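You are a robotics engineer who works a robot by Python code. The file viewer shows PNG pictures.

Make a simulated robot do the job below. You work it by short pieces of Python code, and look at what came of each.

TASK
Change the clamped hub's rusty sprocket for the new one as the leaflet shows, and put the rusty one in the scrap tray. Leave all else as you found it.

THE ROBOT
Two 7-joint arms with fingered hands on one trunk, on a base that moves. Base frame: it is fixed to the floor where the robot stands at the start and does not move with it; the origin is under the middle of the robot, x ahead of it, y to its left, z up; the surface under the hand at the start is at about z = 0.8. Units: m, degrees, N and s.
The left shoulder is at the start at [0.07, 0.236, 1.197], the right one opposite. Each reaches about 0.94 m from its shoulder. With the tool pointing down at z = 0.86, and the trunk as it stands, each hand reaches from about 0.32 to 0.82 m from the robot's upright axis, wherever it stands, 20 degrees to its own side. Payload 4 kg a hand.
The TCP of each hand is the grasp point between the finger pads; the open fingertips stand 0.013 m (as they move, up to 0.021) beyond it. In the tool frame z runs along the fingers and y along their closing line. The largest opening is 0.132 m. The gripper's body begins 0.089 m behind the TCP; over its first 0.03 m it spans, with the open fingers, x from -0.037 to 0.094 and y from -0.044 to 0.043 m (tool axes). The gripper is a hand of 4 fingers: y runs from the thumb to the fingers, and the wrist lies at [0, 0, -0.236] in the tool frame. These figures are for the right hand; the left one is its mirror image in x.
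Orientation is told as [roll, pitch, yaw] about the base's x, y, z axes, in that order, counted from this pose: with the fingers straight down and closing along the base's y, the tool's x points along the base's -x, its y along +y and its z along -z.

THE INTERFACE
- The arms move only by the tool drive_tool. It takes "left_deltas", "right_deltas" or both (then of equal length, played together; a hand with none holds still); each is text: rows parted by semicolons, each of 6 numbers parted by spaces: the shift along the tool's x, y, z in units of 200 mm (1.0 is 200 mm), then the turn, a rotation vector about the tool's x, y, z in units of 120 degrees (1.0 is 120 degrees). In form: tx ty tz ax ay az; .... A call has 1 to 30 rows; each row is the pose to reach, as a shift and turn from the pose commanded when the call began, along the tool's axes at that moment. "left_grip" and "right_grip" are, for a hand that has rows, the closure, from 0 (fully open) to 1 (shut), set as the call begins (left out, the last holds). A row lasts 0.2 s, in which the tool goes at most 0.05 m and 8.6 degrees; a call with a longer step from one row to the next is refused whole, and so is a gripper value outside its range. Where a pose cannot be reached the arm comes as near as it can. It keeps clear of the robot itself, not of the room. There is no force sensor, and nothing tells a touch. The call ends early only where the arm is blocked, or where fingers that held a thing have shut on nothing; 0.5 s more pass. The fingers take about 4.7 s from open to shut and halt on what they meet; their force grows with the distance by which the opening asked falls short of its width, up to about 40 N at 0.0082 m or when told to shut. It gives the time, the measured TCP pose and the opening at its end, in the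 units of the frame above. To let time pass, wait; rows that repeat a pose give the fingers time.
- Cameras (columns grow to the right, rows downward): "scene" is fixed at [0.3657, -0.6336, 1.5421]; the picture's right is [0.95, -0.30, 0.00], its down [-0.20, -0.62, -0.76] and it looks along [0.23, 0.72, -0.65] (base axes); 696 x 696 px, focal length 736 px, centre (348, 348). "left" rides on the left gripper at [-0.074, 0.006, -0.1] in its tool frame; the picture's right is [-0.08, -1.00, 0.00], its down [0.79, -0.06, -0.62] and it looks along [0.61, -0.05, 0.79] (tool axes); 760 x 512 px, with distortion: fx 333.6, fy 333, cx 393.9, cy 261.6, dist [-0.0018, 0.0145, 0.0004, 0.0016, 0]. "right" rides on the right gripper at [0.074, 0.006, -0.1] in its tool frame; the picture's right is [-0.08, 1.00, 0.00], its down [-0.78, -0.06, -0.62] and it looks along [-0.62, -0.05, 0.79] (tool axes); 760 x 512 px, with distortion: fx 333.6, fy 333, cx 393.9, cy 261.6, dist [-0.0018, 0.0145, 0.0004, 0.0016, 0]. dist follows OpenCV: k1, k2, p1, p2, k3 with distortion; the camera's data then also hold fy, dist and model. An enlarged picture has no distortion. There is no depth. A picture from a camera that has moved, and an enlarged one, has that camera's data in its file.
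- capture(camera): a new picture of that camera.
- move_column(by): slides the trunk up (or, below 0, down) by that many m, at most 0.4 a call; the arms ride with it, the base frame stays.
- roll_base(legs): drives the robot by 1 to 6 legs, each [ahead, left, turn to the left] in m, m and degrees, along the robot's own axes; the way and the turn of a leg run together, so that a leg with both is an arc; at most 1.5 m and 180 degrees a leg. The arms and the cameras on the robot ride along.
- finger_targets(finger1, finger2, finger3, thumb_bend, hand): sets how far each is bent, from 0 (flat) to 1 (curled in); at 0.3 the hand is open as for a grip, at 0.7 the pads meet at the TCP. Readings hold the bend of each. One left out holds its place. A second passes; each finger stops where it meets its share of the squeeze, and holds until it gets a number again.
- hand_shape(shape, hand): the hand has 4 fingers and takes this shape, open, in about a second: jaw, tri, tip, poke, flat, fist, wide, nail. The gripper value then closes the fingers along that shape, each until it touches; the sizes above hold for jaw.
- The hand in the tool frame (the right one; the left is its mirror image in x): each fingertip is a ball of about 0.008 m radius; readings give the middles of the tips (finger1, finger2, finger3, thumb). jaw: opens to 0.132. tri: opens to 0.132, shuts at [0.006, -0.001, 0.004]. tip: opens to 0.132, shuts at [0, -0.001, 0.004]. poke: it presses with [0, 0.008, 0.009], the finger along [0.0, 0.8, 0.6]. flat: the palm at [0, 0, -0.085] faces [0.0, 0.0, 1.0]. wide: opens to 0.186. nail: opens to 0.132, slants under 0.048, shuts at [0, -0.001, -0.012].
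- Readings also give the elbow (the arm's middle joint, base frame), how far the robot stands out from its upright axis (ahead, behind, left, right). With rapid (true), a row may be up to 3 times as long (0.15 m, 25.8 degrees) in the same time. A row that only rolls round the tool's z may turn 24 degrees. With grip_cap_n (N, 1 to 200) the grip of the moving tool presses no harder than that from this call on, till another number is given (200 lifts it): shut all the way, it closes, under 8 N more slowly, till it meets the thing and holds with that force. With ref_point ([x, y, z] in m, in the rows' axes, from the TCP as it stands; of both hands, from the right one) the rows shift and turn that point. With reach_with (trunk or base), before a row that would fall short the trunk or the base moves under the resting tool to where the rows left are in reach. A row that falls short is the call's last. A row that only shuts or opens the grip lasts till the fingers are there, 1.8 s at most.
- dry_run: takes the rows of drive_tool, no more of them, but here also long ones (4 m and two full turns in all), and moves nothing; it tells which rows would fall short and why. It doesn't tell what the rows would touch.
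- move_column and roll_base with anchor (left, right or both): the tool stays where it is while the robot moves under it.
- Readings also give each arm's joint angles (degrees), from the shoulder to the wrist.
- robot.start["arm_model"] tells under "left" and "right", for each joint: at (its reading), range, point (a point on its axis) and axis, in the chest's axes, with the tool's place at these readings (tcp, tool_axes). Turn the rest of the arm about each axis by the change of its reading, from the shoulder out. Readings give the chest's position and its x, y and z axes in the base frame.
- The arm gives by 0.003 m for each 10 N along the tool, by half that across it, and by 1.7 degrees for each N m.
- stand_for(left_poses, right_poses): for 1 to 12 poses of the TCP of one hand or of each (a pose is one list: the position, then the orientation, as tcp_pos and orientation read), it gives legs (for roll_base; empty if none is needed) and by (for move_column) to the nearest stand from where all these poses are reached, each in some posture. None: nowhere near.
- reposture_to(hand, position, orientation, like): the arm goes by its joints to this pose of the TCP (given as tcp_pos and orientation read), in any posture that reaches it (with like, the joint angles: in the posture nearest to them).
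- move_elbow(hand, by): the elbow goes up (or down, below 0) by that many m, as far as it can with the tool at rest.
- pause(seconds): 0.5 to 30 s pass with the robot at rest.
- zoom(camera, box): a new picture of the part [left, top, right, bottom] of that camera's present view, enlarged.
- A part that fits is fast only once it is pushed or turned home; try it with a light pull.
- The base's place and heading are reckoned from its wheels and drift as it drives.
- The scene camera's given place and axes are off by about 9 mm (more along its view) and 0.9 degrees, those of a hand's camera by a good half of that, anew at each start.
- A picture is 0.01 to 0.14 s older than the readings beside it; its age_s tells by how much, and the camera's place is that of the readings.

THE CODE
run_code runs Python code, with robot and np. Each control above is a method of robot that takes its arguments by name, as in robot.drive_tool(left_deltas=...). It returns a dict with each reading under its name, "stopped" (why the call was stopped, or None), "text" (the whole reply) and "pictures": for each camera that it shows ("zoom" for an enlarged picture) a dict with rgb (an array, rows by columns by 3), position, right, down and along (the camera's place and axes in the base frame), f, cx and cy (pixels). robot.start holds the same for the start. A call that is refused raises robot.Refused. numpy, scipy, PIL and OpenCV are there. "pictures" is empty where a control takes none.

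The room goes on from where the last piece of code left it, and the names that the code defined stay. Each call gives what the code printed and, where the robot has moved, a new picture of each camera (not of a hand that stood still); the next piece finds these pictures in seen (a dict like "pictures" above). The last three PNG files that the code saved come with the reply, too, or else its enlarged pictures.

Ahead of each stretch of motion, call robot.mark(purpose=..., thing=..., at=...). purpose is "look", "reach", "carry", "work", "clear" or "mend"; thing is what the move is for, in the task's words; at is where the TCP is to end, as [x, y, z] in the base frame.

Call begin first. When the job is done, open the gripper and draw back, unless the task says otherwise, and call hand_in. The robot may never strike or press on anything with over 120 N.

Request:
begin()

```text
The code runs in /workdir/runs/start0.
time: 0.0
left_tcp_pos: [0.5171, 0.4249, 1.1188]
left_orientation: [-0.2, 0.1, 0.1]
left_opening: 0.132
left_shape: jaw
left_bend: [0.3, 0.3, 0.3, 0.3]
left_fingertips: [[-0.0228, 0.0741, 0.0046], [0.0001, 0.0744, 0.0047], [0.0229, 0.0741, 0.0051], [-0.0004, -0.0757, 0.0035]]
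left_joint angles: [-21.7, 146.4, 14.3, 92.5, -65.7, 49.7, -147.2]
left_elbow: [0.2061, 0.4213, 1.4587]
right_tcp_pos: [0.5587, -0.033, 1.1302]
right_orientation: [-0.1, 0.2, 0.1]
right_opening: 0.1317
right_shape: jaw
right_bend: [0.3, 0.3, 0.3, 0.3]
right_fingertips: [[0.023, 0.0737, 0.0043], [0.0004, 0.0743, 0.0052], [-0.022, 0.0732, 0.0046], [0.001, -0.075, 0.0048]]
right_joint angles: [132.4, 4.5, -115.4, 74.2, -83.7, 45.9, 62.5]
right_elbow: [0.3381, -0.2355, 1.4205]
trunk travel left (down, up): [-0.676, 0.264]
robot x, y, heading: [0.0002, 0.0007, 0.1]
stands out: [0.618, 0.288, 0.509, 0.311]
chest position: [0.0042, 0.001, 1.1969]
chest axes: [[1.0, 0.0, -0.0035], [0.0, 1.0, -0.0013], [0.0035, 0.0013, 1.0]]
at 0 s; pictures: scene, right, left
```

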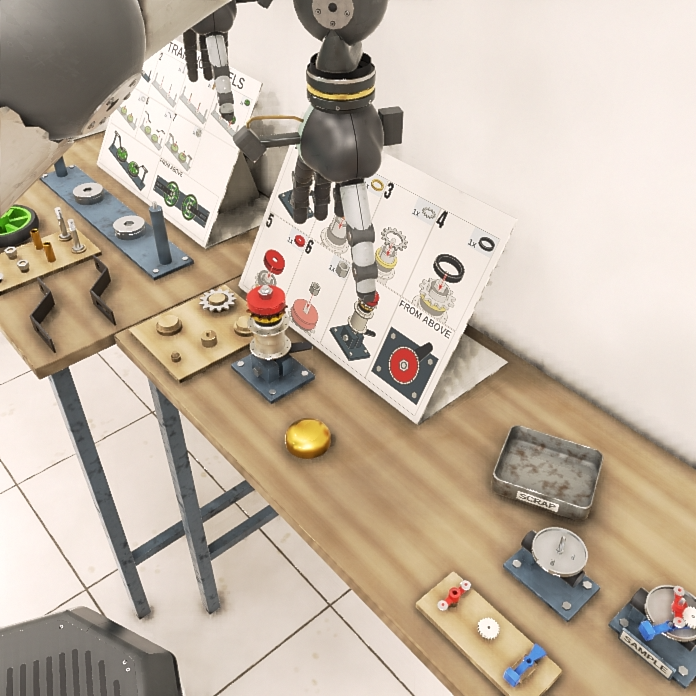

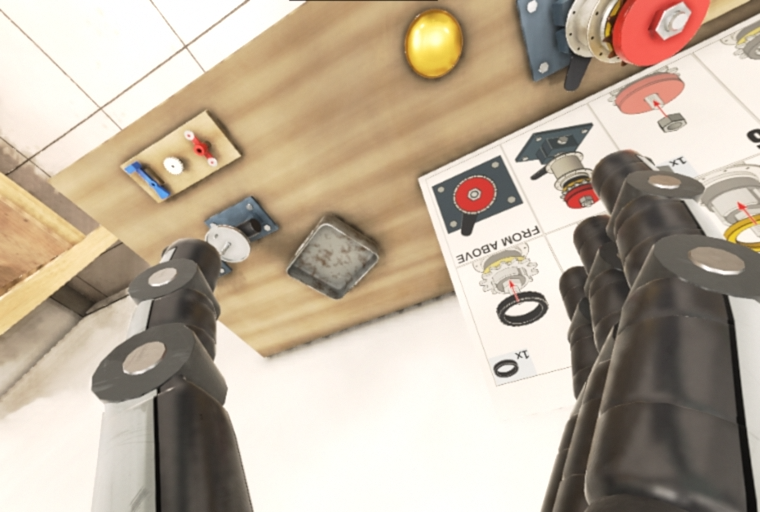

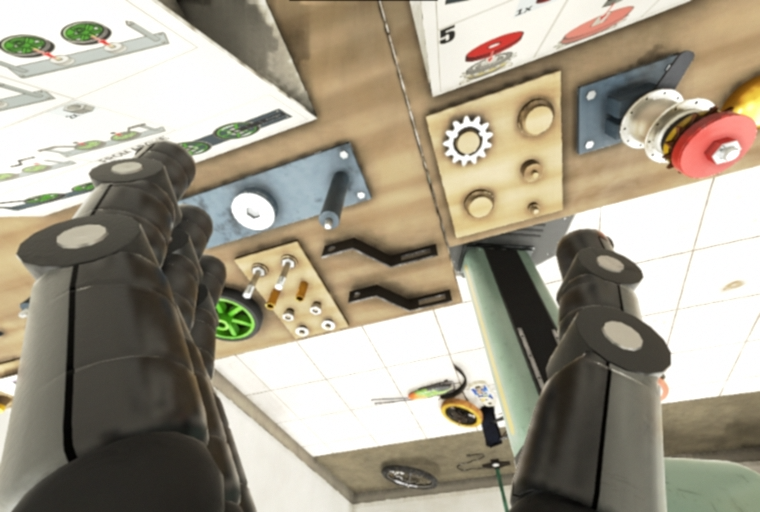

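```python
from PIL import Image
import cv2
def sv(p,name): Image.fromarray(p['rgb']).save(name)
def zm(cam,box,name):
    r=robot.zoom(camera=cam,box=box); p=r['pictures']['zoom']; sv(p,name); return p
z1=zm('scene',[230,130,530,430],'a.png')
z2=zm('scene',[215,265,335,405],'b.png')
z3=zm('right',[410,0,760,400],'c.png')
print({k:v for k,v in z1.items() if k!='rgb'}, z1['rgb'].shape)
print(robot.start.keys())
print(robot.start['arm_model'])
for c,p in robot.start['pictures'].items(): print(c,{k:v for k,v in p.items() if k!='rgb'})
```

```text
{'position': array([ 0.3657, -0.6336,  1.5421]), 'right': array([ 0.9526, -0.3043,  0.    ]), 'down': array([-0.1992, -0.6233, -0.7562]), 'along': array([ 0.2301,  0.7203, -0.6544]), 'f': 1706.5, 'cx': 273.8, 'cy': 505.8, 'age_s': 0.125} (696, 696, 3)
dict_keys(['stopped', 'text', 'time', 'left_tcp_pos', 'left_orientation', 'left_opening', 'left_shape', 'left_bend', 'left_fingertips', 'left_joint angles', 'left_elbow', 'right_tcp_pos', 'right_orientation', 'right_opening', 'right_shape', 'right_bend', 'right_fingertips', 'right_joint angles', 'right_elbow', 'trunk travel left (down, up)', 'robot x, y, heading', 'stands out', 'chest position', 'chest axes', 'pictures', 'arm_model'])
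{'left': {'at': [-21.68, 146.42, 14.29, 92.47, -65.67, 49.68, -147.2], 'range': [[-66.0, 170.0], [-23.0, 147.0], [-147.0, 147.0], [2.0, 144.0], [-84.0, 84.0], [-115.0, 115.0], [-172.0, 172.0]], 'point': [[0.0658, 0.1607, 0.0007], [0.0658, 0.2339, 0.0008], [0.0976, 0.2914, 0.0817], [0.2016, 0.4192, 0.2632], [0.4752, 0.3721, 0.2141], [0.5079, 0.4225, 0.1636], [0.5082, 0.4226, 0.1086]], 'axis': [[0.0, -1.0, -0.0013], [0.9306, 0.0005, -0.3661], [-0.305, -0.552, -0.776], [0.0335, 0.8081, -0.588], [-0.3458, -0.5427, -0.7655], [-0.8406, 0.5416, -0.0042], [-0.0061, -0.0017, 1.0]], 'slides': [False, False, False, False, False, False, False], 'tcp': [0.5093, 0.4229, -0.0728], 'tool_axes': [[-1.0, -0.0001, -0.0061], [-0.0001, 1.0, 0.0017], [0.0061, 0.0017, -1.0]]}, 'right': {'at': [132.36, 4.53, -115.36, 74.19, -83.68, 45.87, 62.53], 'range': [[-66.0, 170.0], [-23.0, 147.0], [-147.0, 147.0], [2.0, 144.0], [-84.0, 84.0], [-115.0, 115.0], [-172.0, 172.0]], 'point': [[0.0658, -0.1639, 0.0003], [0.0658, -0.2371, 0.0002], [0.1423, -0.2454, 0.0704], [0.3316, -0.2366, 0.226], [0.4991, -0.0099, 0.2284], [0.5494, -0.0358, 0.174], [0.5498, -0.0357, 0.119]], 'axis': [[0.0, -1.0, -0.0013], [0.6763, 0.001, -0.7366], [0.7343, -0.0799, 0.6741], [-0.5862, 0.4261, 0.6891], [0.6133, -0.3224, 0.7211], [0.4616, 0.8871, 0.004], [0.0062, 0.0013, -1.0]], 'slides': [False, False, False, False, False, False, False], 'tcp': [0.5509, -0.0355, -0.0623], 'tool_axes': [[-1.0, 0.0004, -0.0062], [0.0004, 1.0, 0.0013], [0.0062, 0.0013, -1.0]]}}
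scene {'position': array([ 0.3657, -0.6336,  1.5421]), 'right': array([ 0.9526, -0.3043,  0.    ]), 'down': array([-0.1992, -0.6233, -0.7562]), 'along': array([ 0.2301,  0.7203, -0.6544]), 'f': 735.5, 'cx': 348.0, 'cy': 348.0, 'age_s': 0.125}
right {'position': array([ 0.485 , -0.0271,  1.2316]), 'right': array([ 0.0779,  0.997 , -0.0019]), 'down': array([ 0.7848, -0.0601,  0.6168]), 'along': array([ 0.6149, -0.0495, -0.7871]), 'f': 333.6, 'cx': 393.9, 'cy': 261.6, 'fy': 333.0, 'dist': array([-0.0018,  0.0145,  0.0004,  0.0016,  0.    ]), 'model': 'radial', 'age_s': 0.105}
left {'position': array([0.5903, 0.4315, 1.2181]), 'right': array([ 0.0784, -0.9969,  0.0029]), 'down': array([-0.7843, -0.0599,  0.6176]), 'along': array([-0.6154, -0.0508, -0.7865]), 'f': 333.6, 'cx': 393.9, 'cy': 261.6, 'fy': 333.0, 'dist': array([-0.0018,  0.0145,  0.0004,  0.0016,  0.    ]), 'model': 'radial', 'age_s': 0.118}
at 0 s; pictures: a.png, b.png, c.png
```

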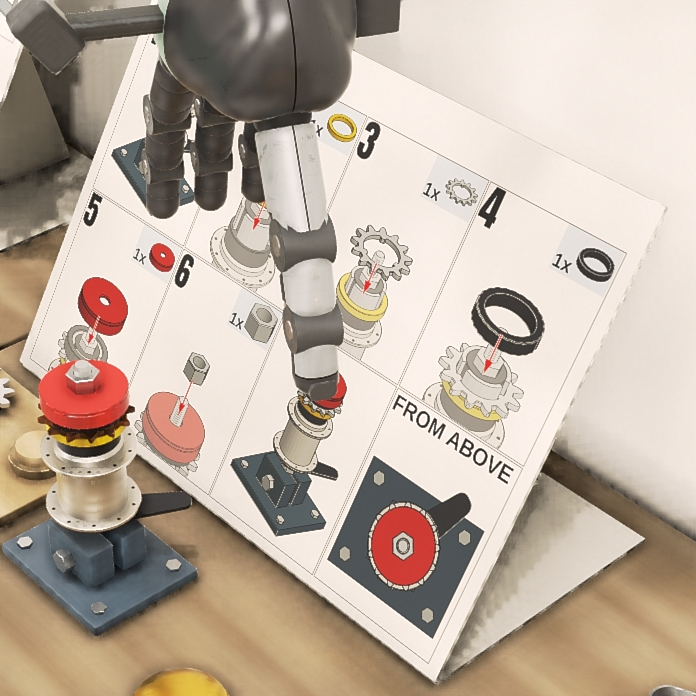

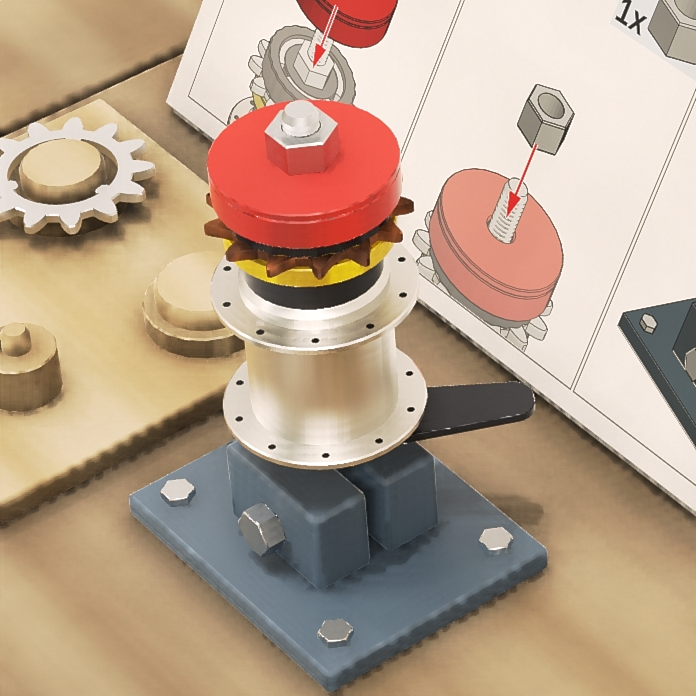

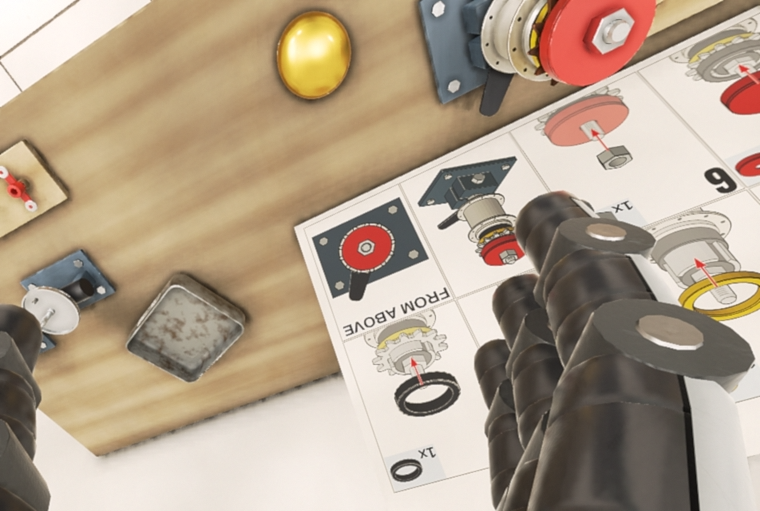

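```python
z1=zm('scene',[360,190,500,330],'a.png')
z2=zm('scene',[125,265,265,405],'b.png')
z3=zm('left',[410,50,600,250],'c.png')
```

```text
at 0 s; pictures: a.png, b.png, c.png
```

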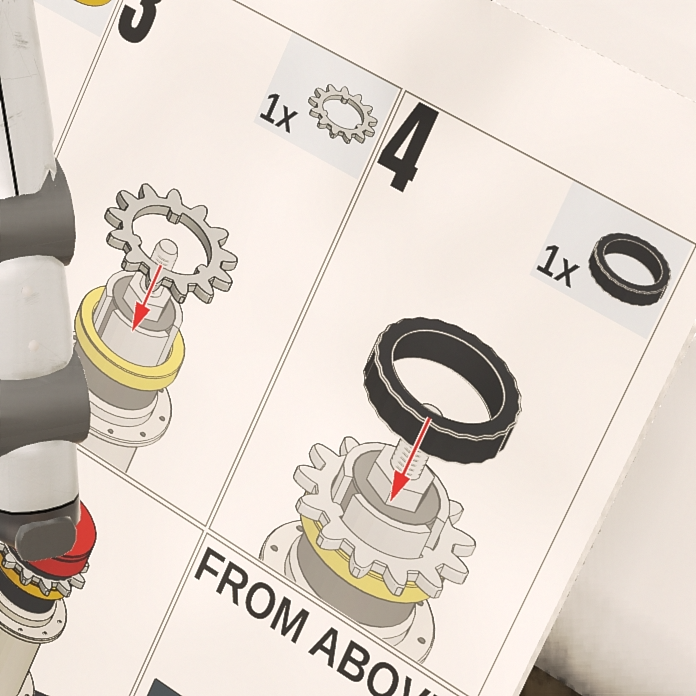

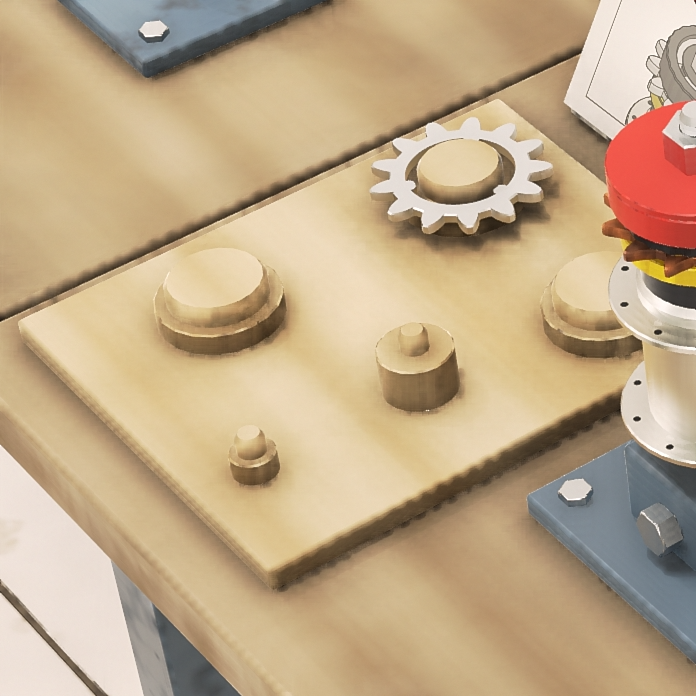

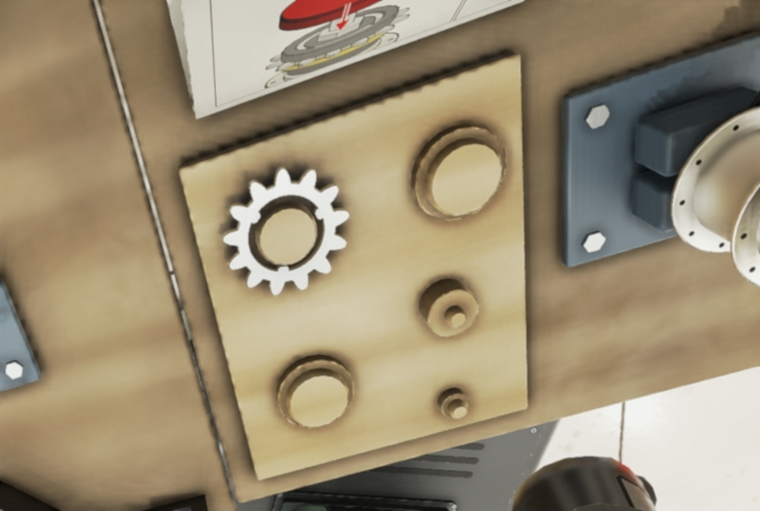

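```python
z4=zm('scene',[235,275,300,340],'a.png')
z5=zm('left',[600,60,760,200],'b.png')
z6=zm('right',[560,0,720,110],'c.png')
```

```text
at 0 s; pictures: a.png, b.png, c.png
```

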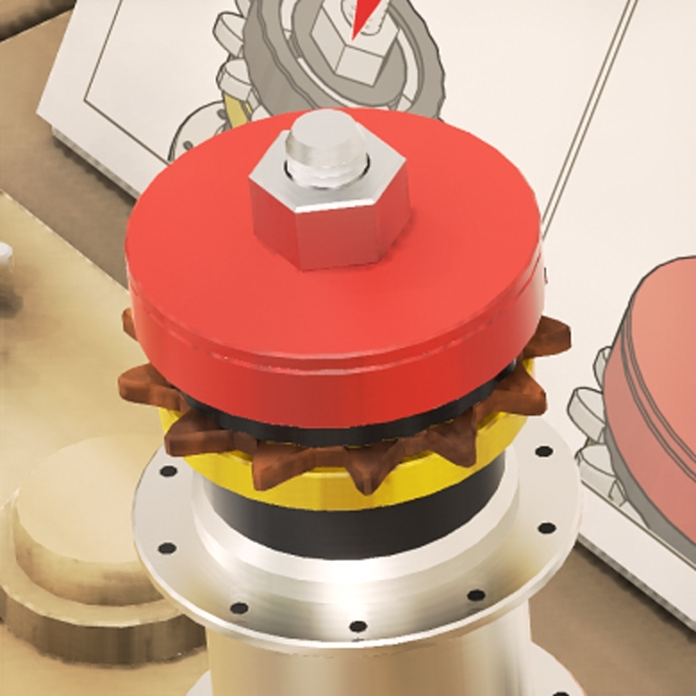

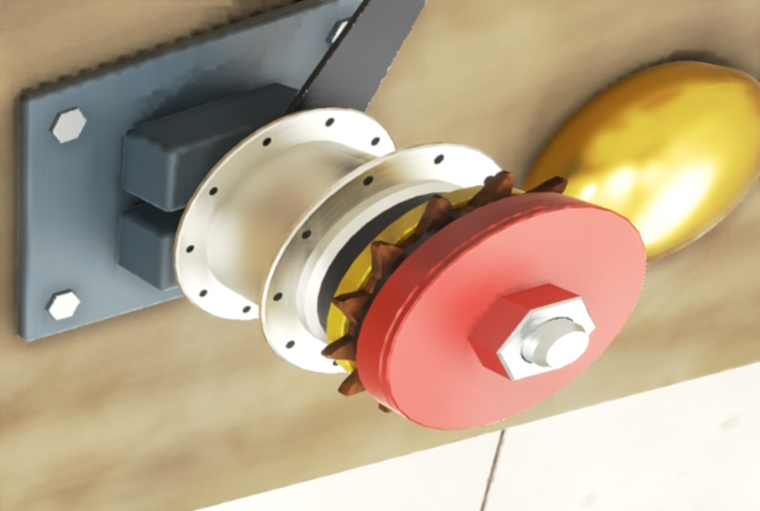

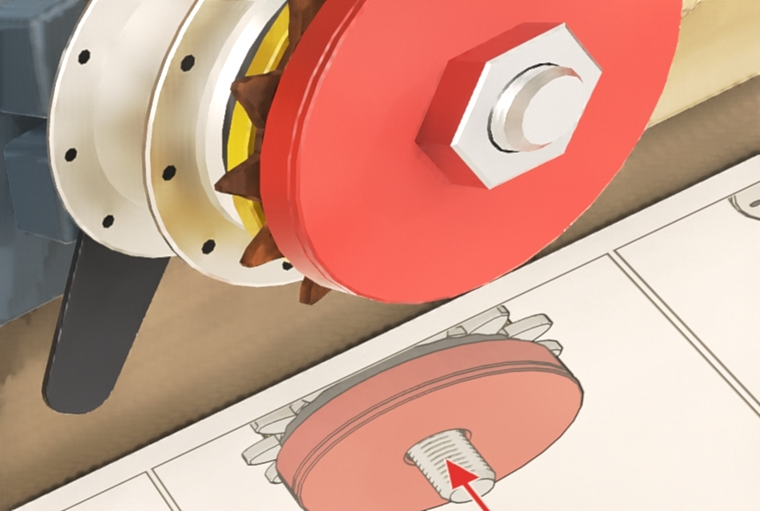

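```python
from scipy.spatial.transform import Rotation as Rot
from scipy.optimize import least_squares
np.set_printoptions(precision=4,suppress=True,linewidth=160)
def ray(p,uv):
    f=p['f']; fy=p.get('fy',f)
    if 'dist' in p and p['dist'] is not None:
        K=np.array([[f,0,p['cx']],[0,fy,p['cy']],[0,0,1.]])
        x,y=cv2.undistortPoints(np.array([[uv]],float),K,np.array(p['dist']))[0,0]
    else: x=(uv[0]-p['cx'])/f; y=(uv[1]-p['cy'])/fy
    d=x*np.array(p['right'])+y*np.array(p['down'])+np.array(p['along'])
    return np.array(p['position'],float),d/np.linalg.norm(d)
def tri(*obs):
    A=np.zeros((3,3));b=np.zeros(3);rs=[ray(p,uv) for p,uv in obs]
    for o,d in rs:
        M=np.eye(3)-np.outer(d,d);A+=M;b+=M@o
    X=np.linalg.solve(A,b)
    return X,[round(float(np.linalg.norm(np.cross(X-o,d))),4) for o,d in rs]
def onz(p,uv,z):
    o,d=ray(p,uv); return o+d*(z-o[2])/d[2]
print('axle top',tri((z4,(328,136)),(z5,(567,350)),(z6,(553,112))))
print('axle top LR',tri((z5,(567,350)),(z6,(553,112))))
print('sprocket peg',tri((z2,(458,163)),(z3,(288,236))))
print('peg A',tri((z2,(213,277)),(z3,(319,401))))
print('peg cap',tri((z2,(413,332)),(z3,(456,319))))
print('peg nut',tri((z2,(249,434)),(z3,(459,410))))
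print('bolt',tri((z2,(575,490)),(z3,(594,242))))
S=robot.start['pictures']
print('tray',tri((S['scene'],(548,474)),(S['right'],(333,258))))
print('egg',tri((S['scene'],(308,438)),(S['right'],(434,44))))
for z in (z2,z3,z4,z5,z6): print({k:v for k,v in z.items() if k!='rgb'})
zA=zm('right',[640,120,760,260],'a.png')
zB=zm('scene',[265,160,365,260],'b.png')
zC=zm('left',[430,105,510,175],'c.png')
```

```text
axle top (array([0.5098, 0.1589, 0.9578]), [0.0065, 0.0029, 0.0036])
axle top LR (array([0.513 , 0.1582, 0.9575]), [0.0003, 0.0003])
sprocket peg (array([0.4598, 0.3344, 0.8252]), [0.0064, 0.0064])
peg A (array([0.3761, 0.2992, 0.824 ]), [0.0064, 0.0064])
peg cap (array([0.4299, 0.2463, 0.8311]), [0.0053, 0.0053])
peg nut (array([0.3764, 0.2233, 0.8226]), [0.0058, 0.0058])
bolt (array([0.4653, 0.184 , 0.811 ]), [0.0051, 0.0051])
tray (array([ 0.7859, -0.1458,  0.8238]), [0.0028, 0.0028])
egg (array([0.5204, 0.0118, 0.812 ]), [0.0042, 0.0042])
{'position': array([ 0.3657, -0.6336,  1.5421]), 'right': array([ 0.9526, -0.3043,  0.    ]), 'down': array([-0.1992, -0.6233, -0.7562]), 'along': array([ 0.2301,  0.7203, -0.6544]), 'f': 3656.7, 'cx': 1108.6, 'cy': 412.6, 'age_s': 0.125}
{'position': array([0.5903, 0.4315, 1.2181]), 'right': array([ 0.0784, -0.9969,  0.0029]), 'down': array([-0.7843, -0.0599,  0.6176]), 'along': array([-0.6154, -0.0508, -0.7865]), 'f': 851.6, 'cx': 97.8, 'cy': 540.4, 'age_s': 0.118}
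{'position': array([ 0.3657, -0.6336,  1.5421]), 'right': array([ 0.9526, -0.3043,  0.    ]), 'down': array([-0.1992, -0.6233, -0.7562]), 'along': array([ 0.2301,  0.7203, -0.6544]), 'f': 7876.0, 'cx': 1210.0, 'cy': 781.7, 'age_s': 0.125}
{'position': array([0.5903, 0.4315, 1.2181]), 'right': array([ 0.0784, -0.9969,  0.0029]), 'down': array([-0.7843, -0.0599,  0.6176]), 'along': array([-0.6154, -0.0508, -0.7865]), 'f': 1218.6, 'cx': -646.3, 'cy': 732.2, 'age_s': 0.118}
{'position': array([ 0.485 , -0.0271,  1.2316]), 'right': array([ 0.0779,  0.997 , -0.0019]), 'down': array([ 0.7848, -0.0601,  0.6168]), 'along': array([ 0.6149, -0.0495, -0.7871]), 'f': 1543.4, 'cx': -738.5, 'cy': 1201.0, 'age_s': 0.105}
at 0 s; pictures: a.png, b.png, c.png
```

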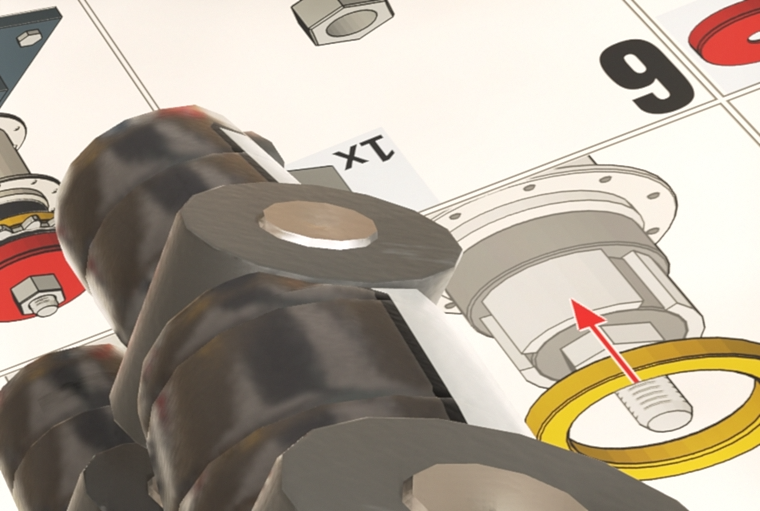

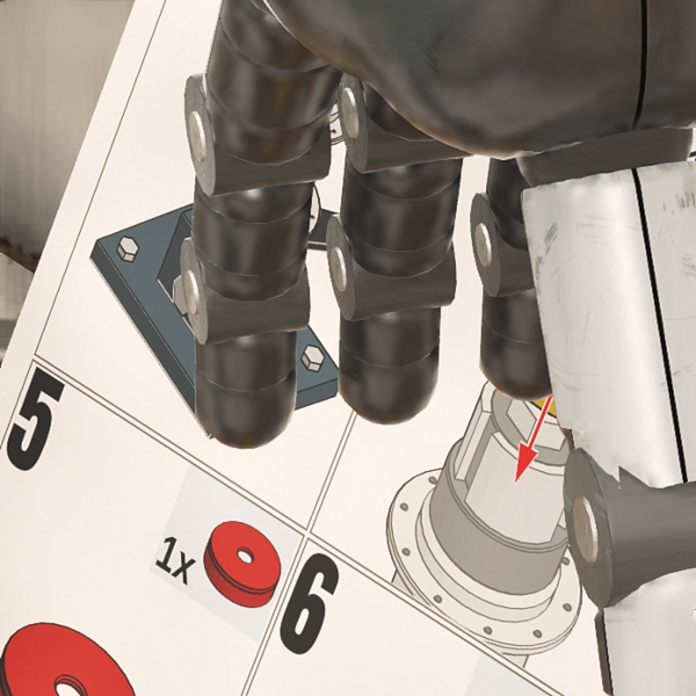

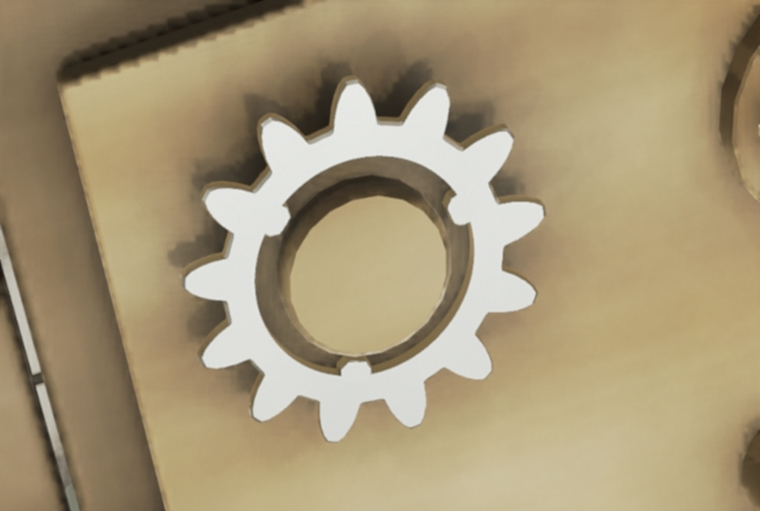

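```python
print('leaf BR',tri((S['scene'],(418,423)),(S['right'],(419,176))))
print('leaf TR',tri((S['scene'],(517,218)),(S['right'],(505,418))))
print('leaf BL',tri((S['scene'],(238,287)),(S['left'],(432,96))))
for nm,z,pts in (('scene',z4,[(248,177),(283,132),(363,124),(408,158),(376,203),(295,209)]),('right',z6,[(485,62),(565,23),(602,70),(567,152),(490,189),(452,146)]),('left',z5,[(530,313),(580,296),(595,328),(560,364),(512,379),(497,351)])):
    P=np.array([onz(z,uv,0.953) for uv in pts]);c=P.mean(0)
    print(nm,c,np.degrees(np.arctan2(*(P-c)[:,[1,0]].T)),np.linalg.norm(P-c,axis=1))
zD=zm('scene',[225,335,325,410],'a.png')
zE=zm('right',[500,0,620,95],'b.png')
zF=zm('left',[560,40,700,170],'c.png')
```

```text
leaf BR (array([ 0.6666, -0.0093,  0.8157]), [0.0024, 0.0024])
leaf TR (array([0.8024, 0.0523, 1.0736]), [0.001, 0.001])
leaf BL (array([0.5018, 0.3821, 0.8047]), [0.0067, 0.0067])
scene [0.5033 0.1609 0.953 ] [ 174.2257  113.137    51.0703   -6.7321  -66.8873 -129.2926] [0.0102 0.0098 0.0098 0.01   0.01   0.0095]
right [0.513  0.1571 0.953 ] [-126.4445  172.6944  113.0568   54.1092   -7.0425  -66.6517] [0.0103 0.01   0.0098 0.0103 0.01   0.0099]
left [0.5133 0.1601 0.953 ] [  54.4859   -6.3259  -71.1132 -125.7792  172.1859  111.0237] [0.0089 0.0096 0.0098 0.0088 0.0094 0.0096]
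at 0 s; pictures: a.png, b.png, c.png
```

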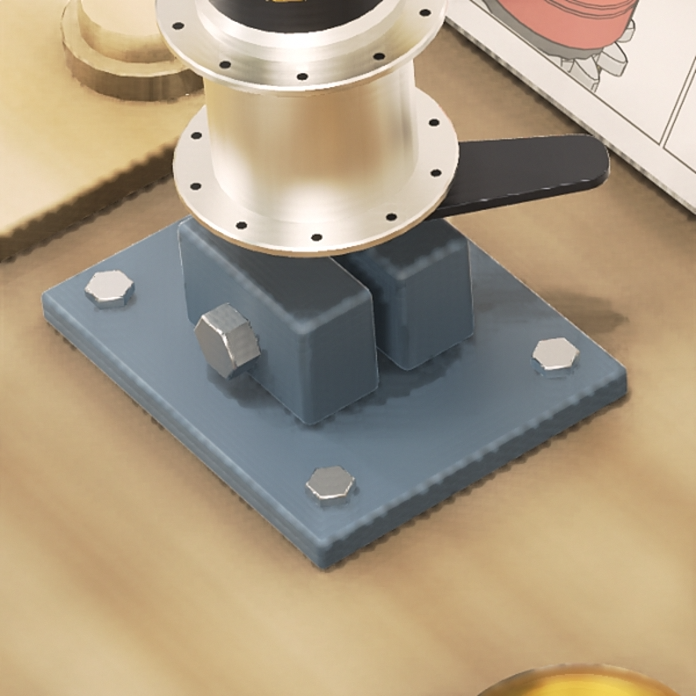

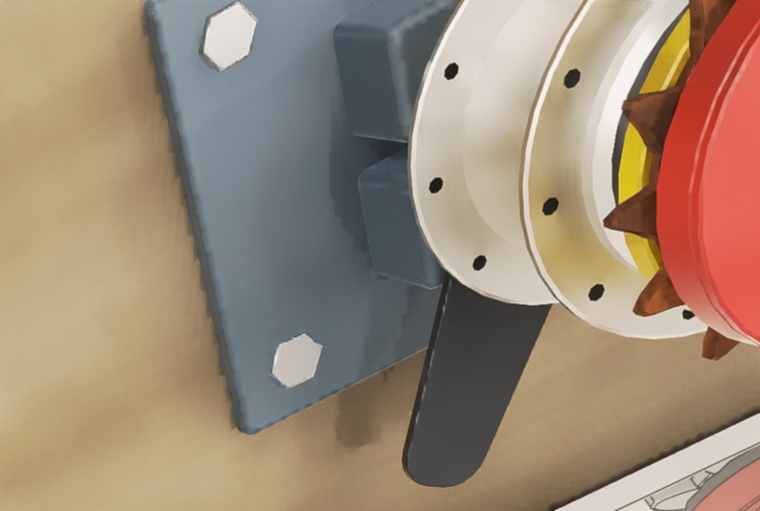

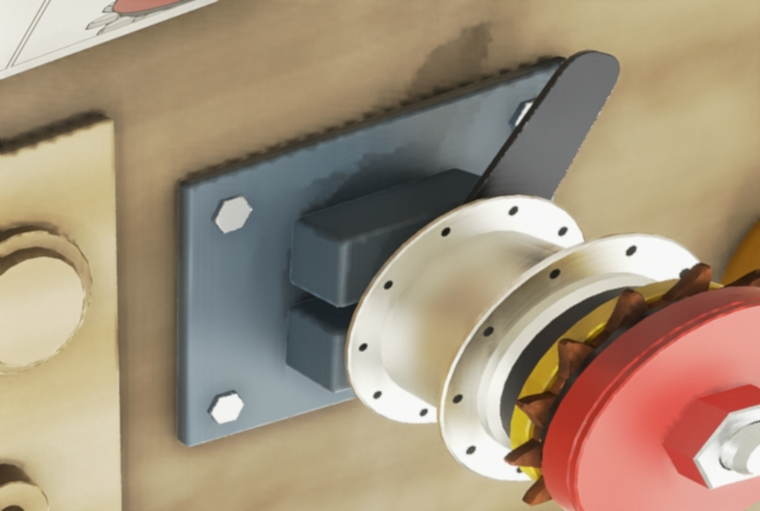

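```python
PAR={}; PRI={}; OBS=[]
def par(n,v,s=None):
    if n not in PAR:
        PAR[n]=np.atleast_1d(np.array(v,float))
        if s is not None: PRI[n]=(PAR[n].copy(),np.ones_like(PAR[n])*np.array(s,float))
par('cam_scene',np.zeros(6),[.009,.009,.009,.005,.005,.009])
for c in('left','right'): par('cam_'+c,np.zeros(6),[.005,.005,.005,.003,.003,.004])
def tag(p,cam):
    p['cam']=cam; p['pid']='pose_%s_%s'%(cam,'_'.join('%.4f'%v for v in list(p['position'])+list(p['along'])))
    return p
def zm(cam,box,name=None):
    r=robot.zoom(camera=cam,box=[int(round(b)) for b in box]); p=tag(r['pictures']['zoom'],cam)
    if name: sv(p,name)
    return p
for p,c in((z1,'scene'),(z2,'scene'),(z3,'left'),(z4,'scene'),(z5,'left'),(z6,'right'),(zB,'scene'),(zC,'left'),(zD,'scene'),(zE,'right'),(zF,'left')): tag(p,c)
for c in S: tag(S[c],c)
def campose(p,P=None):
    P=P or PAR
    if 'R0' not in p:
        R=np.array([p['right'],p['down'],p['along']],float).T
        u,_,vt=np.linalg.svd(R); p['R0']=u@vt
    R=p['R0']; d=P['cam_'+p['cam']]
    if p['pid'] in P: d=d+P[p['pid']]
    return np.array(p['position'])+R@d[3:], R@cv2.Rodrigues(d[:3].copy())[0]
def nrm(p,uv):
    uv=np.atleast_2d(np.array(uv,float)); f=p['f']; fy=p.get('fy',f)
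    if p.get('dist') is not None:
        K=np.array([[f,0,p['cx']],[0,fy,p['cy']],[0,0,1.]])
        return cv2.undistortPoints(uv[:,None,:],K,np.array(p['dist']))[:,0,:]
    return np.c_[(uv[:,0]-p['cx'])/f,(uv[:,1]-p['cy'])/fy]
def ray(p,uv):
    o,R=campose(p); d=R@np.r_[nrm(p,uv)[0],1]; return o,d/np.linalg.norm(d)
def proj(p,X,P=None):
    o,R=campose(p,P); c=(np.atleast_2d(X)-o)@R
    if p.get('dist') is not None:
        K=np.array([[p['f'],0,p['cx']],[0,p['fy'],p['cy']],[0,0,1.]])
        return cv2.projectPoints(c,np.zeros(3),np.zeros(3),K,np.array(p['dist']))[0][:,0,:]
    return np.c_[c[:,0]/c[:,2]*p['f']+p['cx'],c[:,1]/c[:,2]*p.get('fy',p['f'])+p['cy']]
POSE_S=[.001,.001,.001,.0003,.0003,.0003]
def usepose(p):
    if p['cam']!='scene': par(p['pid'],np.zeros(6),POSE_S)
def obs(p,uv,fn,s=1.5,name=''):
    usepose(p); uv=np.atleast_2d(np.array(uv,float))
    OBS.append((name+':'+p['cam'],lambda P:((proj(p,fn(P),P)-uv)/s).ravel()))
def pt(name,*os_,s=1.5):
    if name not in PAR:
        par(name,tri(*os_)[0] if len(os_)>1 else onz(*os_[0],0.82),0.1)
    for p,uv in os_: obs(p,uv,lambda P:P[name],s,name)
def ringobs(p,uvs,name,n,s=1.5,ctr='hub',zname=None):
    # name: [r,z,phase]; n-fold points round the centre
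    r,z,ph=PAR[name]; z=PAR[zname][0] if zname else z
    Q=np.array([onz(p,uv,z) for uv in uvs])[:,:2]-PAR[ctr][:2]
    k=np.round((np.arctan2(Q[:,1],Q[:,0])-ph)/(2*np.pi/n))
    def fn(P):
        r,z,ph=P[name]; z=P[zname][0] if zname else z; a=ph+k*2*np.pi/n
        return np.c_[P[ctr][0]+r*np.cos(a),P[ctr][1]+r*np.sin(a),np.full(len(a),z)]
    obs(p,uvs,fn,s,name); return k
def solve(verbose=True):
    names=list(PAR); sl={};i=0
    for n in names: sl[n]=slice(i,i+len(PAR[n])); i+=len(PAR[n])
    def res(x):
        P={n:x[sl[n]] for n in names}
        return np.concatenate([f(P) for _,f in OBS]+[(P[n]-m)/s for n,(m,s) in PRI.items()])
    r=least_squares(res,np.concatenate([PAR[n] for n in names]),x_scale=1e-3,loss='soft_l1',f_scale=2.0,max_nfev=30)
    for n in names: PAR[n]=r.x[sl[n]].copy()
    sd=np.sqrt(np.diag(np.linalg.pinv(r.jac.T@r.jac)))
    if verbose:
        for n in names: print(n[:24],PAR[n],'+-',sd[sl[n]])
        print([(n,round(float(np.sqrt(np.mean(f(PAR)**2))),1)) for n,f in OBS])
par('hub',[0.513,0.158]); par('ztop',0.9575); par('zbolt',0.81)
for p,uv in((z4,(328,136)),(z5,(567,350)),(z6,(553,112))): obs(p,uv,lambda P:np.r_[P['hub'],P['ztop']],2.5,'axle')
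def bolt(n,*os_):
    par(n,onz(*os_[0],0.81)[:2])
    for p,uv in os_: obs(p,uv,lambda P:np.r_[P[n],P['zbolt']],1.5,n)
bolt('bNL',(zD,(109,286)),(zF,(227,407))); bolt('bFL',(zF,(233,214)))
bolt('bNR',(zD,(330,482)),(zE,(230,35))); bolt('bFR',(zD,(555,352)),(zE,(297,360)))
pt('pegS',(z2,(458,163)),(zC,(369,275)),s=2); pt('pegA',(z2,(213,277)),(z3,(319,401)));pt('pegC',(z2,(413,332)),(z3,(456,319)));pt('pegN',(z2,(249,434)),(z3,(459,410)))
par('zboard',0.81)
def bc(n,*os_):
    par(n,onz(*os_[0],0.81)[:2])
    for p,uv in os_: obs(p,uv,lambda P:np.r_[P[n],P['zboard']],3,n)
bc('c1',(z2,(19,322)),(z3,(258,478)));bc('c2',(z2,(274,570)),(z3,(527,407)));bc('c3',(z2,(499,99)),(z3,(181,171)))
solve(False)
UP={'s':(z4,[(168,471),(166,548),(239,608),(358,626),(476,595),(546,528),(543,451)]),'l':(z5,[(439,159),(368,180),(306,234),(277,296),(289,344)]),'r':(zE,[(572,77),(550,206),(596,292),(688,314)])}
for k,(p,u) in UP.items():
    for z in (0.895,0.90):
        Q=np.array([onz(p,uv,z) for uv in u])[:,:2]-PAR['hub']; print(k,z,np.degrees(np.arctan2(Q[:,1],Q[:,0])).round(1),np.linalg.norm(Q,axis=1))
```

```text
s 0.895 [ 138.2  171.8 -149.3 -104.8  -59.2  -18.6   16.8] [0.0287 0.0254 0.022  0.0201 0.0211 0.0241 0.0277]
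s 0.9 [ 150.  -174.6 -139.1 -103.8  -68.3  -32.4    4.2] [0.0259 0.0262 0.0263 0.0261 0.0259 0.0255 0.0253]
l 0.895 [ -2.2  36.7  77.7 117.9 155.8] [0.0247 0.0232 0.0226 0.0236 0.0255]
l 0.9 [  7.4  42.5  77.1 111.3 146.2] [0.0258 0.0265 0.0267 0.0266 0.0261]
r 0.895 [-104.4  -64.8  -26.8    8.9] [0.0238 0.0241 0.0251 0.0269]
r 0.9 [-103.7  -68.2  -32.7    3. ] [0.0262 0.0261 0.0257 0.0258]
at 0 s; pictures: none, as the robot has not moved
```

```python
par('upf',[0.026,0.90,np.radians(4)])
for k,(p,u) in UP.items(): ringobs(p,u,'upf',10,1.2)
par('lof',[0.026,0.856,np.radians(4)])
LO={'s':(zD,[(196,135),(195,186),(241,225),(316,237),(391,216),(436,172),(433,122)]),'l':(z5,[(375,141),(329,122),(266,142),(213,191),(190,248),(203,293),(246,309)]),'r':(zE,[(451,70),(436,185),(479,262)])}
for k,(p,u) in LO.items(): print(ringobs(p,u,'lof',10,1.2))
par('nutT',[0.0098,0.953,np.radians(53.3)]);par('nutB',[0.0098,0.943,np.radians(53.3)])
ringobs(z4,[(248,177),(363,124),(408,158),(376,203),(295,209)],'nutT',6,2)
ringobs(z6,[(485,62),(565,23),(602,70),(567,152),(490,189),(452,146)],'nutT',6,2)
ringobs(z5,[(530,313),(580,296),(595,328),(512,379),(497,351)],'nutT',6,2)
ringobs(z4,[(254,236),(301,270),(380,262),(411,217)],'nutB',6,2)
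ringobs(z6,[(449,62),(416,141),(455,184),(527,22)],'nutB',6,2)
ringobs(z5,[(502,295),(470,333),(485,363),(551,283)],'nutB',6,2)
solve()
def circ(c,r,z,n=120):
    a=np.linspace(0,2*np.pi,n); return np.c_[c[0]+r*np.cos(a),c[1]+r*np.sin(a),np.full(n,z)]
def over(p,curves,name,pts=()):
    im=p['rgb'].copy()
    for i,C in enumerate(curves):
        q=proj(p,C); cv2.polylines(im,[np.round(q*16).astype(np.int32)],False,[(0,255,0),(0,0,255),(0,255,255),(255,0,255)][i%4],1,cv2.LINE_AA,4)
    for X in pts:
        q=proj(p,X)[0]; cv2.drawMarker(im,(int(round(q[0])),int(round(q[1]))),(0,255,0),cv2.MARKER_CROSS,12,1)
    Image.fromarray(im).save(name)
H=PAR['hub']; zc=PAR['nutB'][1]
cs=[circ(H,0.026,zc),circ(H,0.026,zc-0.012),circ(H,0.0285,zc-0.019)]
over(z4,cs,'a.png');over(z6,cs,'b.png');over(z5,cs,'c.png')
```

```text
[ 4. -5. -4. -3. -2. -1.  0.]
[-1.  0.  1.  2.  3.  4. -5.]
[-3. -2. -1.]
cam_scene [-0.0048  0.0127  0.0049 -0.0012 -0.0015 -0.0017] +- [0.003  0.0028 0.0026 0.0035 0.0034 0.0064]
cam_left [ 0.005   0.0045  0.0035 -0.0002  0.0018 -0.0027] +- [0.0022 0.0036 0.0035 0.0028 0.0027 0.0026]
cam_right [ 0.0042  0.0024 -0.0026 -0.0004 -0.001   0.006 ] +- [0.0018 0.0034 0.0037 0.0024 0.0023 0.0027]
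hub [0.5135 0.1537] +- [0.0024 0.0022]
ztop [0.9578] +- [0.0033]
zbolt [0.8104] +- [0.0042]
pose_left_0.5903_0.4315_ [ 0.0002  0.0002  0.0001 -0.      0.     -0.    ] +- [0.001  0.001  0.001  0.0003 0.0003 0.0003]
pose_right_0.4850_-0.027 [ 0.0002  0.0001 -0.0001 -0.     -0.      0.    ] +- [0.001  0.001  0.001  0.0003 0.0003 0.0003]
bNL [0.4717 0.1785] +- [0.0025 0.0023]
bFL [0.5254 0.2009] +- [0.0025 0.0023]
bNR [0.5018 0.1065] +- [0.0024 0.0023]
bFR [0.5559 0.1292] +- [0.0024 0.0023]
pegS [0.4671 0.3301 0.8239] +- [0.0026 0.0026 0.0043]
pegA [0.3835 0.2954 0.8242] +- [0.0028 0.0026 0.0043]
pegC [0.4369 0.2417 0.8306] +- [0.0026 0.0025 0.0042]
pegN [0.3831 0.2192 0.8229] +- [0.0027 0.0025 0.0042]
zboard [0.8082] +- [0.0044]
c1 [0.3228 0.3128] +- [0.0031 0.003 ]
c2 [0.3812 0.1745] +- [0.0028 0.0026]
c3 [0.4888 0.3818] +- [0.0028 0.0031]
upf [0.0257 0.8989 0.0791] +- [0.0002 0.0036 0.004 ]
lof [0.0256 0.8568 0.0827] +- [0.0002 0.0039 0.0046]
nutT [0.0098 0.9524 0.923 ] +- [0.0001 0.0034 0.009 ]
nutB [0.0098 0.9435 0.9133] +- [0.0001 0.0034 0.0112]
[('axle:scene', 1.2), ('axle:left', 0.9), ('axle:right', 0.6), ('bNL:scene', 0.1), ('bNL:left', 0.1), ('bFL:left', 0.0), ('bNR:scene', 0.3), ('bNR:right', 0.2), ('bFR:scene', 0.3), ('bFR:right', 0.3), ('pegS:scene', 0.1), ('pegS:left', 0.0), ('pegA:scene', 0.2), ('pegA:left', 0.4), ('pegC:scene', 0.4), ('pegC:left', 0.6), ('pegN:scene', 0.1), ('pegN:left', 0.3), ('c1:scene', 0.2), ('c1:left', 0.3), ('c2:scene', 0.2), ('c2:left', 0.3), ('c3:scene', 0.4), ('c3:left', 0.4), ('upf:scene', 0.3), ('upf:left', 0.3), ('upf:right', 0.9), ('lof:scene', 0.3), ('lof:left', 0.2), ('lof:right', 0.2), ('nutT:scene', 0.9), ('nutT:right', 0.6), ('nutT:left', 0.8), ('nutB:scene', 0.5), ('nutB:right', 0.6), ('nutB:left', 1.2)]
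at 0 s; pictures: a.png, b.png, c.png
```

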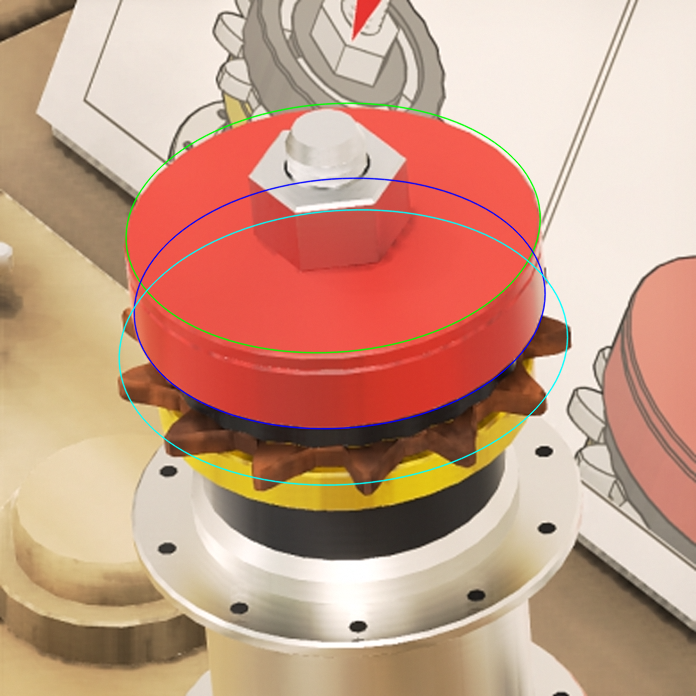

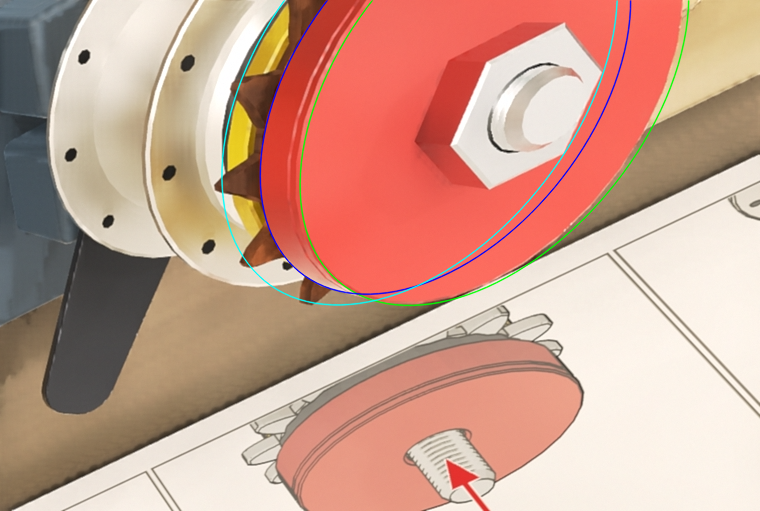

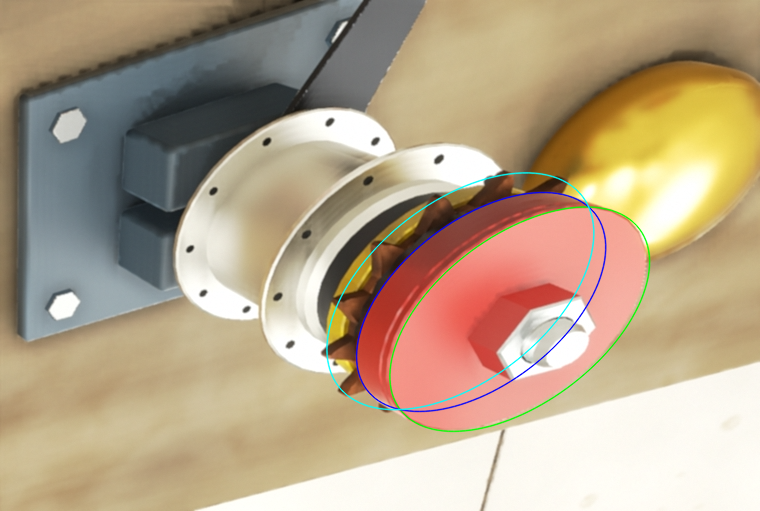

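```python
R0=np.diag([-1.,1,-1])
def RM(yaw,roll=0,pitch=0): return Rot.from_euler('xyz',[roll,pitch,yaw],degrees=True).as_matrix()@R0
CMD={h:dict(p=np.array(robot.start[h+'_tcp_pos']),yaw=0.0,tilt=np.zeros(3)) for h in('left','right')}
LOG=[]
def Rof(yaw,tilt): return Rot.from_rotvec(np.radians(tilt)).as_matrix()@RM(yaw)
def rows(h,poses):
    c=CMD[h]; Rc=Rof(c['yaw'],c['tilt']); out=[]
    for p,yaw,tilt in poses:
        t=Rc.T@(np.array(p)-c['p'])/0.2
        if np.allclose(tilt,c['tilt']): a=np.array([0,0,-(yaw-c['yaw'])/120])
        else: a=np.degrees(Rot.from_matrix(Rc.T@Rof(yaw,tilt)).as_rotvec())/120
        out.append(' '.join('%.6f'%v for v in np.r_[t,a]))
    return '; '.join(out)
def ease(n):
    s=np.arange(1,n+1)/n; return 0.5-0.5*np.cos(np.pi*s)
def trap(n,k=2):
    w=np.ones(n)
    for i in range(min(k,n//2)): w[i]=w[-1-i]=(i+1)/(k+1)
    return np.cumsum(w)/w.sum()
def cur(h): c=CMD[h]; return (c['p'].copy(),c['yaw'],c['tilt'].copy())
def line(a,p=None,yaw=None,n=5,tilt=None,prof=trap):
    p=a[0] if p is None else np.array(p,float); yaw=a[1] if yaw is None else yaw; tilt=a[2] if tilt is None else np.array(tilt,float)
    return [(a[0]+(p-a[0])*s,a[1]+(yaw-a[1])*s,a[2]+(tilt-a[2])*s) for s in prof(n)]
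def bez(a,ctrl,yaw=None,n=12,tilt=None,k=3):
    from math import comb
    Q=[a[0]]+[np.array(c,float) for c in ctrl]; m=len(Q)-1
    yaw=a[1] if yaw is None else yaw; tilt=a[2] if tilt is None else np.array(tilt,float)
    return [(sum(comb(m,i)*s**i*(1-s)**(m-i)*Q[i] for i in range(m+1)),a[1]+(yaw-a[1])*s,a[2]+(tilt-a[2])*s) for s in trap(n,k)]
def show(r,h):
    print(h,'t',r['time'],'stop',r['stopped'],'cmd',CMD[h]['p'],round(CMD[h]['yaw'],1),'tcp',r[h+'_tcp_pos'],r[h+'_orientation'],'open',r[h+'_opening'])
    print('   tips',r[h+'_fingertips'],'bend',r[h+'_bend'],'q',r[h+'_joint angles'])
def go(h,poses,grip=None,**kw):
    a={h+'_deltas':rows(h,poses)}
    if grip is not None: a[h+'_grip']=float(grip)
    r=robot.drive_tool(**a,**kw)
    p,y,t=poses[-1]; CMD[h]=dict(p=np.array(p,float),yaw=y,tilt=np.array(t,float))
    LOG.append((h,cur(h),r)); show(r,h)
    if r['stopped']: print(r['text'])
    return r
def G(opening): return 1-opening/0.132
def dry(h,poses): print(robot.dry_run(**{h+'_deltas':rows(h,poses)})['text'])
Z3=np.zeros(3)
dry('right',[([.5135,.154,.985],-66.7,Z3),([.5135,.154,.945],-66.7,Z3)]+[([.5135,.154,.945],-66.7+60*i,Z3) for i in range(1,7)])
dry('right',[([.5135,.154,.985],0,Z3),([.383,.219,.9],20,Z3),([.383,.219,.82],20,Z3),([.437,.242,.83],20,Z3),([.497,.26,.82],20,Z3),([.467,.33,.82],20,Z3)])
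dry('right',[([.77,-.146,.9],0,Z3),([.786,-.146,.84],0,Z3)])
```

```text
right hand would fall short: row 8 (row 8: the arm would meet the robot's body; short by 0.0 m and 24.0 degrees; another posture of the arm reaches the last pose; with reach_with the robot looks for a place from which the rows are in reach)
right fingertips at the last pose, as now bent (base frame): [[0.571, 0.204, 0.941], [0.58, 0.183, 0.941], [0.589, 0.161, 0.941], [0.443, 0.124, 0.942]]
right hand would fall short: row 2, 3, 4, 5, 6 (row 2: the arm would meet the robot's body; short by 0.053 m and 6.0 degrees; no clear posture reaches the last pose from here; it does with the base 0.141 m ahead and 0.141 to the left; it does with the tool turned by [27.0, -13.0, 0.0] degrees about the base axes; with reach_with the robot looks for a place from which the rows are in reach)
right fingertips at the last pose, as now bent (base frame): [[0.419, 0.391, 0.816], [0.441, 0.399, 0.816], [0.462, 0.407, 0.816], [0.492, 0.259, 0.817]]
right hand would fall short: row 1, 2 (row 1: joint 3 at its end (1 is at the shoulder); short by 0.084 m and 0.0 degrees; no clear posture reaches the last pose from here; it does with the base 0.1 m ahead and 0.0 to the left; it does with the tool turned by [21.0, -21.0, 0.0] degrees about the base axes; with reach_with the robot looks for a place from which the rows are in reach)
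right fingertips at the last pose, as now bent (base frame): [[0.762, -0.073, 0.836], [0.785, -0.073, 0.836], [0.808, -0.073, 0.836], [0.785, -0.222, 0.837]]
at 0 s; pictures: scene
```

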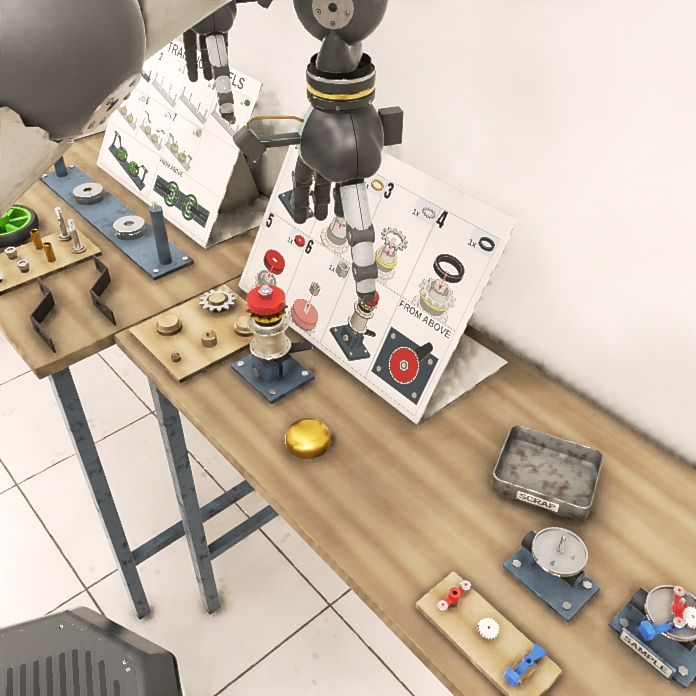

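```python
def dry(h,poses):
    t=robot.dry_run(**{h+'_deltas':rows(h,poses)})['text']; print(t.split('\n')[0])
dry('left',[([.5135,.154,.985],-6.7,Z3),([.5135,.154,.945],-6.7,Z3)]+[([.5135,.154,.945],-6.7+30*i,Z3) for i in range(1,12)])
dry('left',[([.5135,.154,.985],-6.7,Z3),([.5135,.154,.945],-6.7,Z3)]+[([.5135,.154,.945],-6.7-15*i,Z3) for i in range(1,7)])
dry('left',[([.5135,.154,.985],90,Z3),([.5135,.154,.985],200,Z3),([.383,.219,.9],200,Z3),([.383,.219,.82],200,Z3),([.437,.242,.83],200,Z3),([.497,.26,.82],200,Z3),([.467,.33,.82],200,Z3)])
for t in (0,-10,-20,-30):
    dry('right',[([.65,-.05,1.0],0,Z3),([.77,-.146,.9],0,np.array([0,t,0.])),([.786,-.146,.82],0,np.array([0,t,0.]))])
print(robot.stand_for(right_poses=[[.786,-.146,.82,0,0,0],[.5135,.154,.925,0,0,0]])['text'])
zT=zm('scene',[485,410,615,530],'a.png'); zT2=zm('right',[275,205,395,305],'b.png')
```

```text
left hand would fall short: row 1, 2, 3, 4, 5, 6, 7, 8, 9, 10, 11, 12, 13 (row 1: joint 1, 2, 5 at its end (1 is at the shoulder); short by 0.009 m and 0.0 degrees; another posture of the arm reaches the last pose; with reach_with the robot looks for a place from which the rows are in reach)
left hand would fall short: row 1, 2, 3, 4, 5, 6, 7, 8 (row 1: joint 1, 2, 5 at its end (1 is at the shoulder); short by 0.009 m and 0.0 degrees; another posture of the arm reaches the last pose; with reach_with the robot looks for a place from which the rows are in reach)
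left hand would fall short: row 1, 2 (row 1: joint 1, 2, 5 at its end (1 is at the shoulder); short by 0.008 m and 2.0 degrees; another posture of the arm reaches the last pose; with reach_with the robot looks for a place from which the rows are in reach)
right hand would fall short: row 2, 3 (row 2: joint 3 at its end (1 is at the shoulder); short by 0.087 m and 0.0 degrees; no clear posture reaches the last pose from here; it does with the base 0.1 m ahead and 0.0 to the left; it does with the tool turned by [21.0, -21.0, 0.0] degrees about the base axes; with reach_with the robot looks for a place from which the rows are in reach)
right hand would fall short: row 3 (row 3: joint 3 at its end (1 is at the shoulder); short by 0.041 m and 0.0 degrees; another posture of the arm reaches the last pose; with reach_with the robot looks for a place from which the rows are in reach)
every row is in reach
every row is in reach
legs: [[0.15, 0.0, 0.0]]
by: -0.1
at 0 s; pictures: scene, a.png, b.png
```

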